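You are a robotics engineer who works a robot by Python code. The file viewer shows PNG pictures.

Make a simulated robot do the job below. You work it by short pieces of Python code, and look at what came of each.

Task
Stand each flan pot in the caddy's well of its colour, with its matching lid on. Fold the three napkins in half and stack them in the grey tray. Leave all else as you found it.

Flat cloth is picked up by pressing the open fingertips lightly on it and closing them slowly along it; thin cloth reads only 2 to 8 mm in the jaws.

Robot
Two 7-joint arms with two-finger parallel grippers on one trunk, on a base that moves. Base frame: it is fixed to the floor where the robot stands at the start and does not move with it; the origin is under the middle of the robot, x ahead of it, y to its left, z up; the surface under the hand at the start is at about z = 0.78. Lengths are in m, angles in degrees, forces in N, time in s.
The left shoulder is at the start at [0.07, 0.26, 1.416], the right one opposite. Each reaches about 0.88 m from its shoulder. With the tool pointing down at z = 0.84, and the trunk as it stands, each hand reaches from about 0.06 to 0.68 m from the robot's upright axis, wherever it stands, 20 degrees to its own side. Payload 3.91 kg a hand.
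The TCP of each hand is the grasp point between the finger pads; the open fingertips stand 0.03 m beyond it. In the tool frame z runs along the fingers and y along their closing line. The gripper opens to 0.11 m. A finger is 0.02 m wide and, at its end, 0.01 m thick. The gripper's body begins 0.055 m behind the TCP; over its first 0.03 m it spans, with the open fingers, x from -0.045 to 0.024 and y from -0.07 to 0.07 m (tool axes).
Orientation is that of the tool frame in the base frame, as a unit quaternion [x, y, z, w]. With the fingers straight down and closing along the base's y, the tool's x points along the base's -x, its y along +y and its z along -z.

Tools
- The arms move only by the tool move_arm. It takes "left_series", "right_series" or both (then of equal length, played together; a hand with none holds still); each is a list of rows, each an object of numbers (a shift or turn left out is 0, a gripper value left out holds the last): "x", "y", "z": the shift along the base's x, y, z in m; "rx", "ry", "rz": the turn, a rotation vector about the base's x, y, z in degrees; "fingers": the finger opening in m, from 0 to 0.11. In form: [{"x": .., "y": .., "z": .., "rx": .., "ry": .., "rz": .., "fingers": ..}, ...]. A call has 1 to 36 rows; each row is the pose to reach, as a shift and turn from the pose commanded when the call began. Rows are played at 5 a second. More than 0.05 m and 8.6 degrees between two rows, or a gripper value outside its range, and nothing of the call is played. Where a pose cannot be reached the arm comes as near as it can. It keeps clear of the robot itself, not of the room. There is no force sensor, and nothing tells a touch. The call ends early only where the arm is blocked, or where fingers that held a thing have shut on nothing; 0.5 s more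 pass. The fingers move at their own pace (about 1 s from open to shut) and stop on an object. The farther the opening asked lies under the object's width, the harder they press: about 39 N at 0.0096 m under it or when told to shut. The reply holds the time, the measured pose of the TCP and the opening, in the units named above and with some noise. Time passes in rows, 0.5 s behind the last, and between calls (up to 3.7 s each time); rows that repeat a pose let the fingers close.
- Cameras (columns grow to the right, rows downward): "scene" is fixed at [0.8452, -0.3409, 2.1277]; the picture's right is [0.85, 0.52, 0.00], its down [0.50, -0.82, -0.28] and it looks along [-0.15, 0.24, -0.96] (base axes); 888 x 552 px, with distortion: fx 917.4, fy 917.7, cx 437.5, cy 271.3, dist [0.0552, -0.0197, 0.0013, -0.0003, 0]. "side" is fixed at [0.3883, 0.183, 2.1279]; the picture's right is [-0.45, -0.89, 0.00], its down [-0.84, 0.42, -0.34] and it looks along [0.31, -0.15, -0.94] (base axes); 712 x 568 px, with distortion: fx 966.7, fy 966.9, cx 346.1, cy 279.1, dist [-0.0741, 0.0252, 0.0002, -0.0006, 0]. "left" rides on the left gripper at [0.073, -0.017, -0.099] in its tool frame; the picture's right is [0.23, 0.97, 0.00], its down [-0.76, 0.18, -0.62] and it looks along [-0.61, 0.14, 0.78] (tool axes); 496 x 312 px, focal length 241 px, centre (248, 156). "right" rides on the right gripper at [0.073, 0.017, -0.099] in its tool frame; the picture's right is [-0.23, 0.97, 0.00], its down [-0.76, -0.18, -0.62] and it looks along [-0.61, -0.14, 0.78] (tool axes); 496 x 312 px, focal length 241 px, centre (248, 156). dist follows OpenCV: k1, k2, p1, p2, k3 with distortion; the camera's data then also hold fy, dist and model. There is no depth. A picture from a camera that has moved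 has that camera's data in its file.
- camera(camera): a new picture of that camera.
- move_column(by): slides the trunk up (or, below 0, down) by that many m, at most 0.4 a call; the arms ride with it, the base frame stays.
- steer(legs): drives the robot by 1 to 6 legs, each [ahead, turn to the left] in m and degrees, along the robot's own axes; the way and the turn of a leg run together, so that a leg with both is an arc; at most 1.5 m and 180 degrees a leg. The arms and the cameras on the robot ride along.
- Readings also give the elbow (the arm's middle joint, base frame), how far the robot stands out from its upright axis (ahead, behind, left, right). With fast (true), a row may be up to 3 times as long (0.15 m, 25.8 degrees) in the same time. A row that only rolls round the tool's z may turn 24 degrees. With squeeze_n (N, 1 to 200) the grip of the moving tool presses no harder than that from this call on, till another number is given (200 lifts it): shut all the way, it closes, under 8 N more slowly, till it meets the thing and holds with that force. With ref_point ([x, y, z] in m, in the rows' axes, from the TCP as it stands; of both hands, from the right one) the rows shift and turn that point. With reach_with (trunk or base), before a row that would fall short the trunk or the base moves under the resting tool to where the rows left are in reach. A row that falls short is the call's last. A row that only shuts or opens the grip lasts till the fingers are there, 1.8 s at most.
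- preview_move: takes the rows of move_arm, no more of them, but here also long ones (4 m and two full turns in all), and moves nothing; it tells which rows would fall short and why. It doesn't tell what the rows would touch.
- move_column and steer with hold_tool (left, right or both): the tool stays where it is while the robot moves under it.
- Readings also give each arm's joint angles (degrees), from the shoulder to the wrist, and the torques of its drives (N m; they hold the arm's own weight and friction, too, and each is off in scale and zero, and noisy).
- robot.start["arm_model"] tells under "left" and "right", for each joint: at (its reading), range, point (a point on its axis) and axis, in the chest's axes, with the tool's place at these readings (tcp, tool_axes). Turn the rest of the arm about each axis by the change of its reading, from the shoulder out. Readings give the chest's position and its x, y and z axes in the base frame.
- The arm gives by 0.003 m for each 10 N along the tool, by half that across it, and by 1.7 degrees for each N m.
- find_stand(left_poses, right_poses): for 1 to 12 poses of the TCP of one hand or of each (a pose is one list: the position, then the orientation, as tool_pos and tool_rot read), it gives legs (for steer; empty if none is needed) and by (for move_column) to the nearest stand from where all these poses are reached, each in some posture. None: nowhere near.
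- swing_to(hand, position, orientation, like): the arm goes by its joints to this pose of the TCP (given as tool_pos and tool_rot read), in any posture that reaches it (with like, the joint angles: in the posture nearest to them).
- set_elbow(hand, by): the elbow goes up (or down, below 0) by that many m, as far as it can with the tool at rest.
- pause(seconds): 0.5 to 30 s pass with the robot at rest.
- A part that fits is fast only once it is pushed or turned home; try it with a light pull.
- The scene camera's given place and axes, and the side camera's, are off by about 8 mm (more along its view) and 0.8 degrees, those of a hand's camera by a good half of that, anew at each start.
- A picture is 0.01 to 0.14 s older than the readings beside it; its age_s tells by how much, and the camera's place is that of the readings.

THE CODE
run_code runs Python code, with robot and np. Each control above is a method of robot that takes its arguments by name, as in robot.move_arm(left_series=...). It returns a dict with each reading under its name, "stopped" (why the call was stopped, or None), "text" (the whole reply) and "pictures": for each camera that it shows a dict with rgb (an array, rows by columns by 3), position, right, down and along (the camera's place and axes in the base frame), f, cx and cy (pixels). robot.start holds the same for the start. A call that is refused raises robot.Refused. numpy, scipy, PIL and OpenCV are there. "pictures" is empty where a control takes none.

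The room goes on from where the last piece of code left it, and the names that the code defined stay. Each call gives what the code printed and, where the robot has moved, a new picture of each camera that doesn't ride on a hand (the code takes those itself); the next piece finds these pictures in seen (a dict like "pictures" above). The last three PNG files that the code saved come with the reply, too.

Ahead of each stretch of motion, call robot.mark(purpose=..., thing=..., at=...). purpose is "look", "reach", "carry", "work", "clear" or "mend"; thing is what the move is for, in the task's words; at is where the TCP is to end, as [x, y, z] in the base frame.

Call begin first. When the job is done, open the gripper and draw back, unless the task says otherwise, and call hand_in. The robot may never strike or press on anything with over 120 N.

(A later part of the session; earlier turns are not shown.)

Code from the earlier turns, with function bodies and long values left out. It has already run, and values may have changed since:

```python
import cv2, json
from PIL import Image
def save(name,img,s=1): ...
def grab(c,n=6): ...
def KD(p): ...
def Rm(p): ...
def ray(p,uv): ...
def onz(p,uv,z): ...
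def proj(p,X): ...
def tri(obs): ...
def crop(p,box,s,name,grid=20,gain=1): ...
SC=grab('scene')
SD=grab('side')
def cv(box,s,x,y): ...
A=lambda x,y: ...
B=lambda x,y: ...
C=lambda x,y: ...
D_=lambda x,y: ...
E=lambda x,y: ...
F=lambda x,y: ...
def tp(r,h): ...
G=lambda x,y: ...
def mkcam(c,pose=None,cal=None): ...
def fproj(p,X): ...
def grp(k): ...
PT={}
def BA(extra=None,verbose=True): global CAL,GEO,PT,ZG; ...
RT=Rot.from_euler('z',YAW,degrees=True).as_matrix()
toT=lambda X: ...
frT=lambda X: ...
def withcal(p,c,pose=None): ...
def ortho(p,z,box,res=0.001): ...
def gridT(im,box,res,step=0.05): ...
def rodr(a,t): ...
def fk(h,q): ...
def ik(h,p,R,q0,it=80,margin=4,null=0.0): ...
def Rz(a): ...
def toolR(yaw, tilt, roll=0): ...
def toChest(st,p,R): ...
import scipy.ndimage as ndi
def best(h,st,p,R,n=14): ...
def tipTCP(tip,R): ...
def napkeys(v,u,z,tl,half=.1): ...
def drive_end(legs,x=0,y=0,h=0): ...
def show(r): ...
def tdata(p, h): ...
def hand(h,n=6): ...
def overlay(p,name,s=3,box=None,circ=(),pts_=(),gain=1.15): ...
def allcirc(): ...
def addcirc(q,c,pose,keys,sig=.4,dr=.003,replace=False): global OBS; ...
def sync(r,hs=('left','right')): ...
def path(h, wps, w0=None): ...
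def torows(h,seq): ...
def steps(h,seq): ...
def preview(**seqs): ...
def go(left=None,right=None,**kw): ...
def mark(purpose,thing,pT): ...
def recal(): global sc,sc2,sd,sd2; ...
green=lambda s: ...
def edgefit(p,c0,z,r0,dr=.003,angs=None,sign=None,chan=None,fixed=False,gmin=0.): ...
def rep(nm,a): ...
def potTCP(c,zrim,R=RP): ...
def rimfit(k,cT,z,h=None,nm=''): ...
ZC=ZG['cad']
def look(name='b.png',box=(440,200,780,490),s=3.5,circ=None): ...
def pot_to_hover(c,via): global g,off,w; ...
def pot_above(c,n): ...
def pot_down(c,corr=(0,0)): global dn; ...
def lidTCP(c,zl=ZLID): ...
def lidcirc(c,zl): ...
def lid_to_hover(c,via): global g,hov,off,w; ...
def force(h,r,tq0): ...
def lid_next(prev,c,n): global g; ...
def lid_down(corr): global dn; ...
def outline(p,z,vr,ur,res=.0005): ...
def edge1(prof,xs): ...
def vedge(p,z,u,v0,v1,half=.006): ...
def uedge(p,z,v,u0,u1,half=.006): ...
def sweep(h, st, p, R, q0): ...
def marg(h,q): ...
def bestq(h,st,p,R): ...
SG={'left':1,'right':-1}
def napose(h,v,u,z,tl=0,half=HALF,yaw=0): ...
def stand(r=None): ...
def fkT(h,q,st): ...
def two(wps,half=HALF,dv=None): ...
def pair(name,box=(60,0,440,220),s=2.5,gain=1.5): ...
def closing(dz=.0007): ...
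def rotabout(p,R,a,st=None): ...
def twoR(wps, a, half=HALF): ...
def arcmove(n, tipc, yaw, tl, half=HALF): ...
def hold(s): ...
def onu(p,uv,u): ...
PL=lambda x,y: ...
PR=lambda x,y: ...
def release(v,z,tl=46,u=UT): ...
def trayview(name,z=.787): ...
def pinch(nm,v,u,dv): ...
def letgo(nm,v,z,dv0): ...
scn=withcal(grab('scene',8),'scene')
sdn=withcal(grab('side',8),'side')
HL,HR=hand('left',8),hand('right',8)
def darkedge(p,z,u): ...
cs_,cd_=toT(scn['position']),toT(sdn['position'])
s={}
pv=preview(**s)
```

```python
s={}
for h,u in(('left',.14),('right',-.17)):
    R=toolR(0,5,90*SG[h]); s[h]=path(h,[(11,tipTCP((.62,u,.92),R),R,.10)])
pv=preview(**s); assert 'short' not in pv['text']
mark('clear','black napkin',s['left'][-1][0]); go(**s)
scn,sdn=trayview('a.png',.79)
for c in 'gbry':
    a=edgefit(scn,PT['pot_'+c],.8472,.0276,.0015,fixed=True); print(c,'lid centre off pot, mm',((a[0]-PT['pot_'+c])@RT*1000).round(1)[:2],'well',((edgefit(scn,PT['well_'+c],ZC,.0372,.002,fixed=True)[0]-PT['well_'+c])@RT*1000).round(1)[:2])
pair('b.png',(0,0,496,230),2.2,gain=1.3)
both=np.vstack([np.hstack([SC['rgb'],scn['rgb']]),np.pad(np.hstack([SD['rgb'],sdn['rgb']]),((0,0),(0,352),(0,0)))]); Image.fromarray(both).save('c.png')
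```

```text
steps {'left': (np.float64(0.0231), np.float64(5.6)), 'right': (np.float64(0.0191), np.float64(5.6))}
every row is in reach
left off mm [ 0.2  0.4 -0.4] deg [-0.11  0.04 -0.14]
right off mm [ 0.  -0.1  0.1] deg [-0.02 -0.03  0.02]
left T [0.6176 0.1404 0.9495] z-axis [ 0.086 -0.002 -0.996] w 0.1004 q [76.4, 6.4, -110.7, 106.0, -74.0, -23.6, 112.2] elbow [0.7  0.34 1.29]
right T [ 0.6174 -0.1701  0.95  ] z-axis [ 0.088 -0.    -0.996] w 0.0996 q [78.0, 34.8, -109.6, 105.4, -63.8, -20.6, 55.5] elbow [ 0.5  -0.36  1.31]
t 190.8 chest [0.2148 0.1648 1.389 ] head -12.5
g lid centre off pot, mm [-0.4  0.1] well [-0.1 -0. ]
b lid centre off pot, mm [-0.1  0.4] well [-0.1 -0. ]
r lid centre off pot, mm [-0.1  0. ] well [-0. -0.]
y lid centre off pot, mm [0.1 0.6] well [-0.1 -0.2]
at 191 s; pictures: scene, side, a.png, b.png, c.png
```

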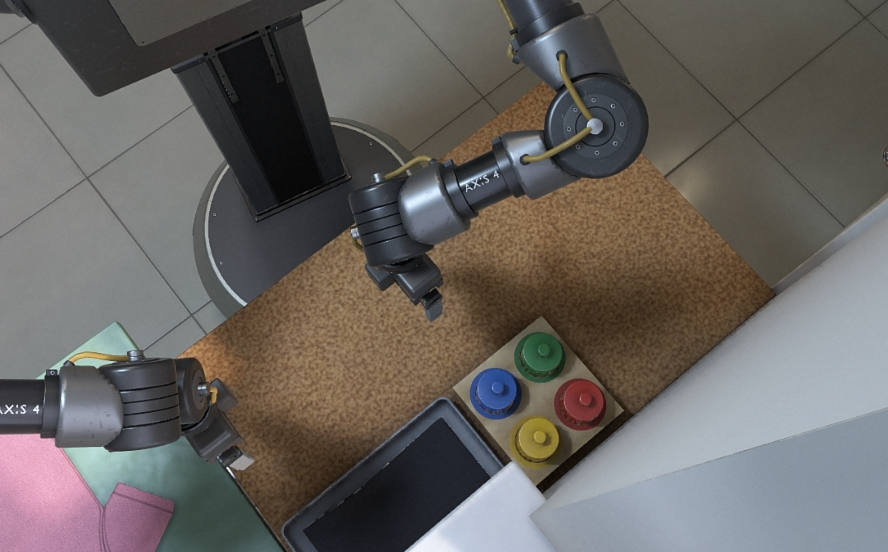

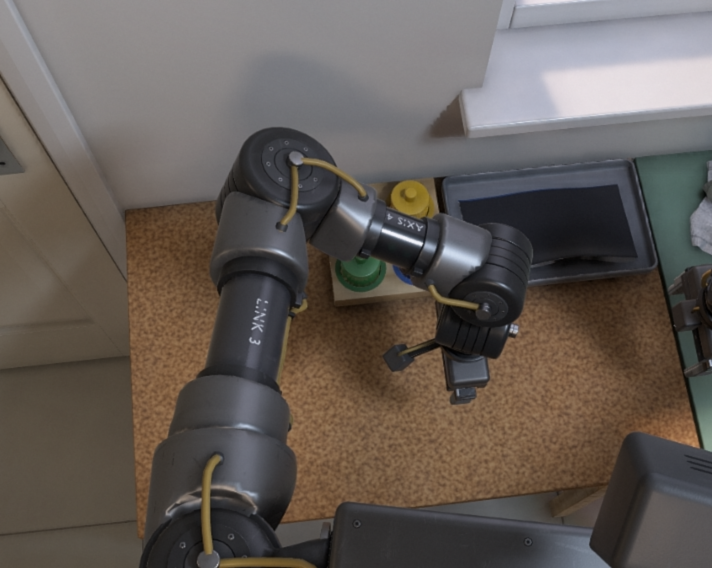

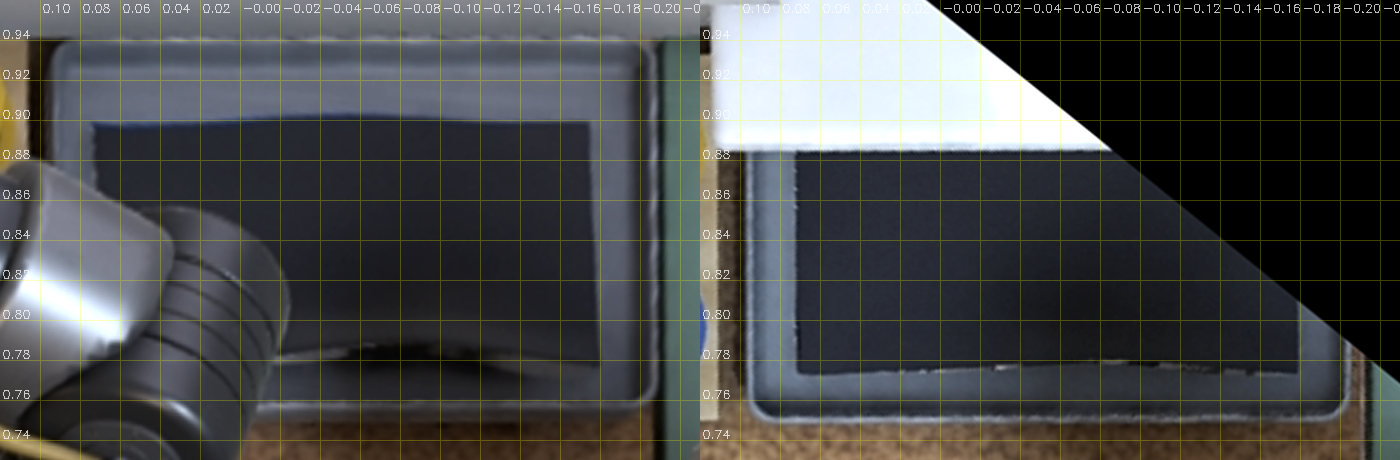

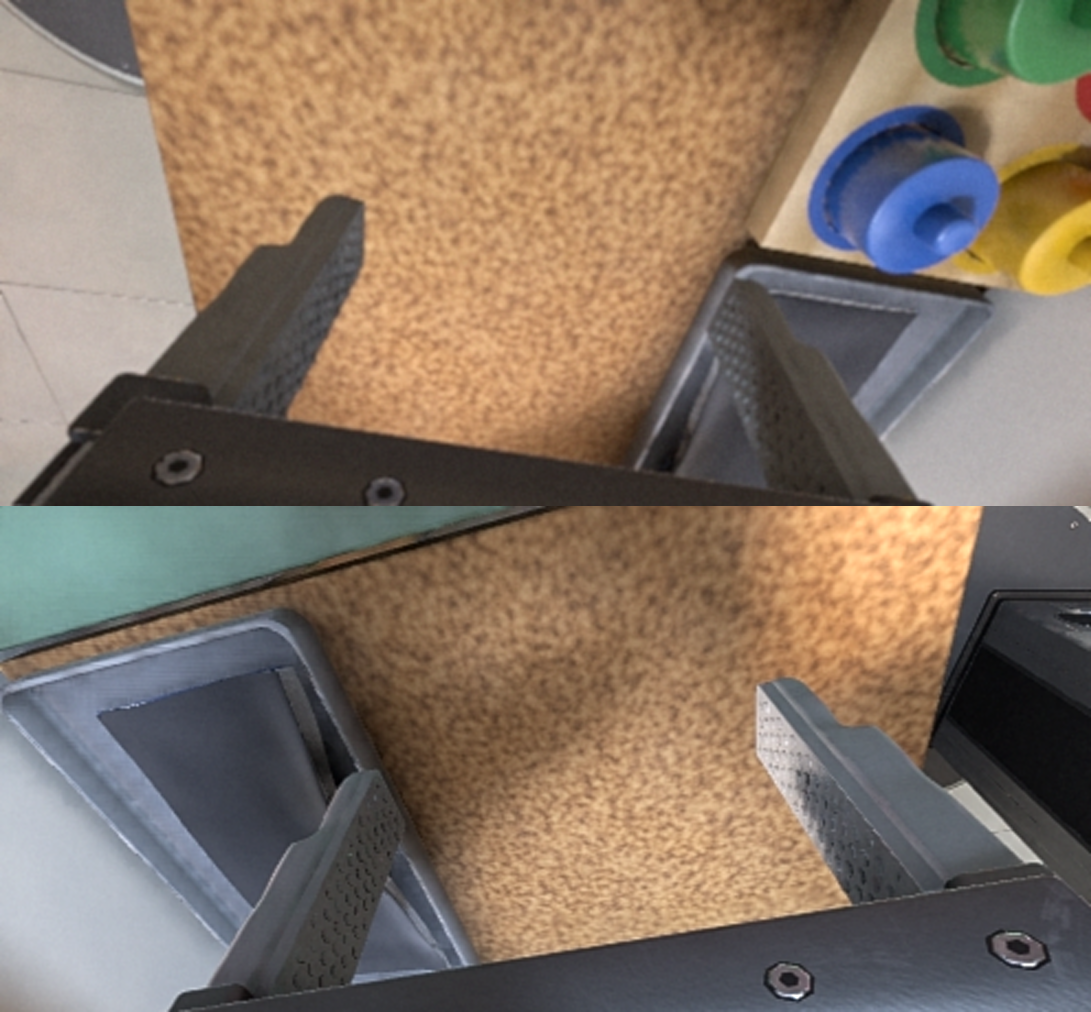

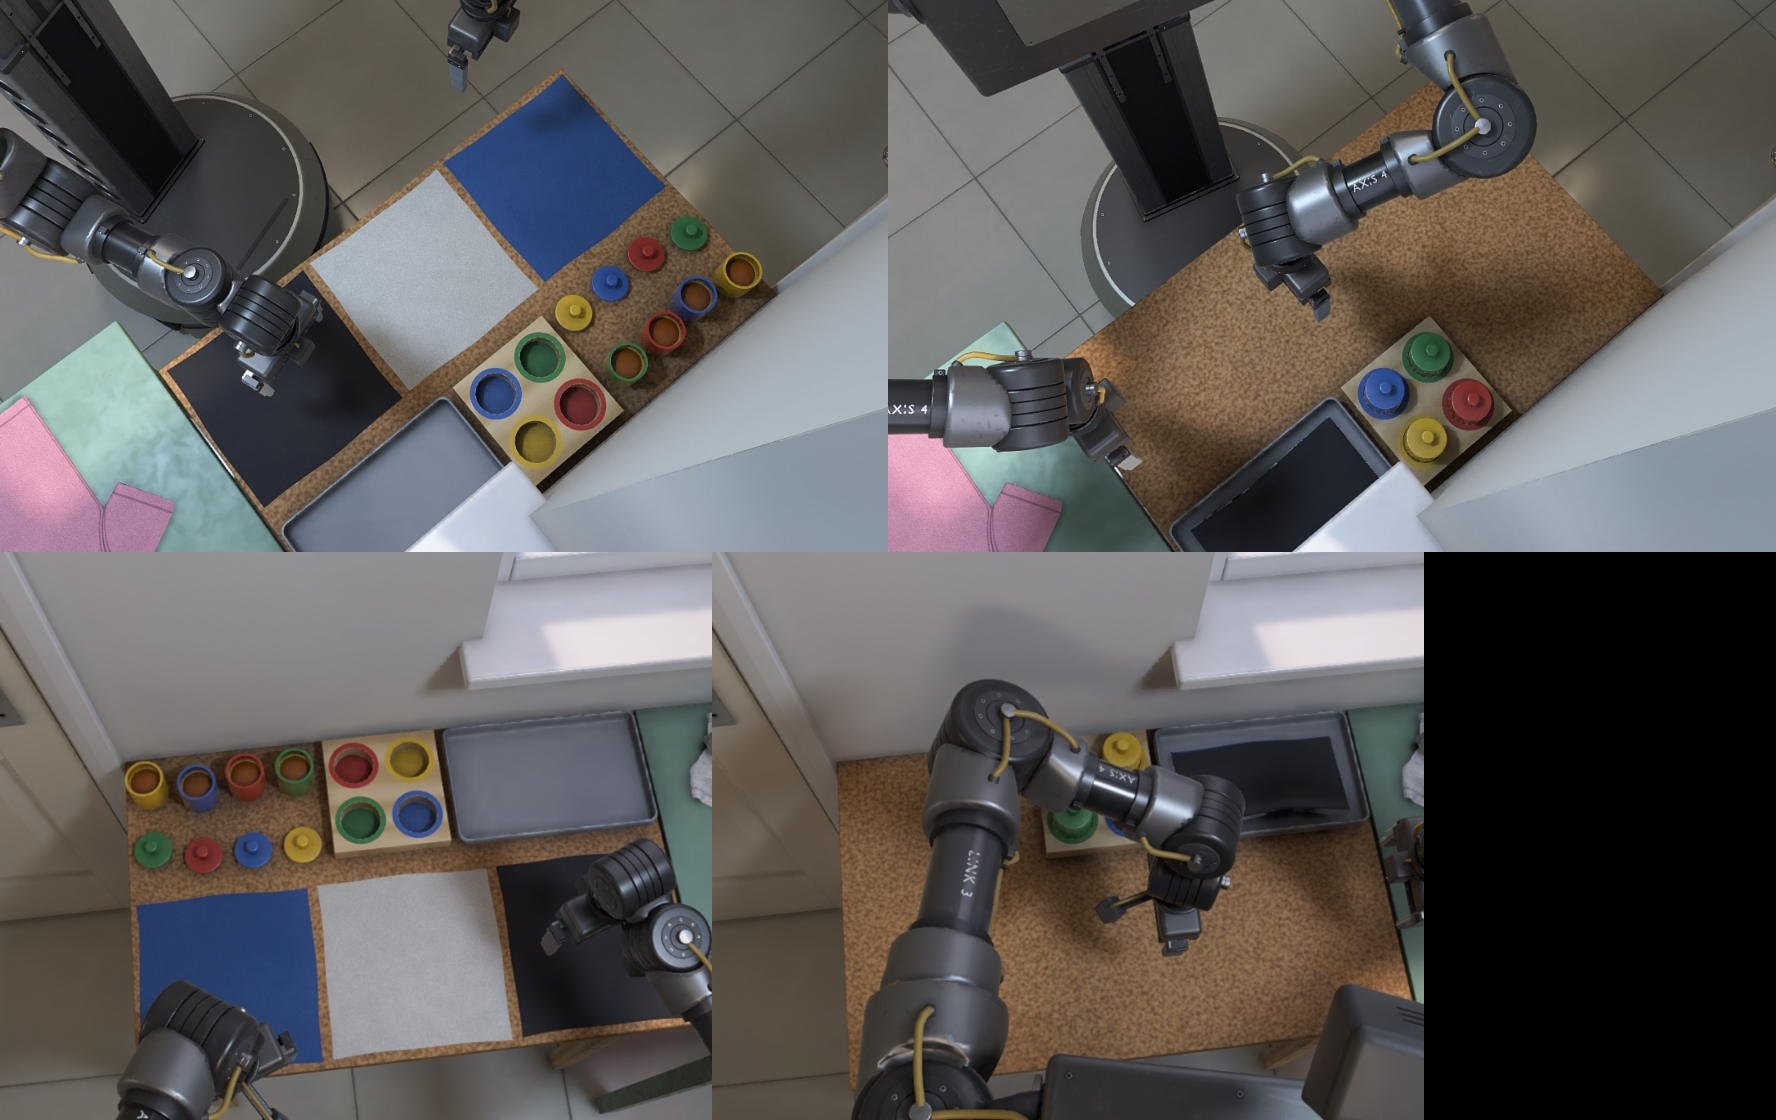

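Request:
hand_in()

```text
Handed in.
```

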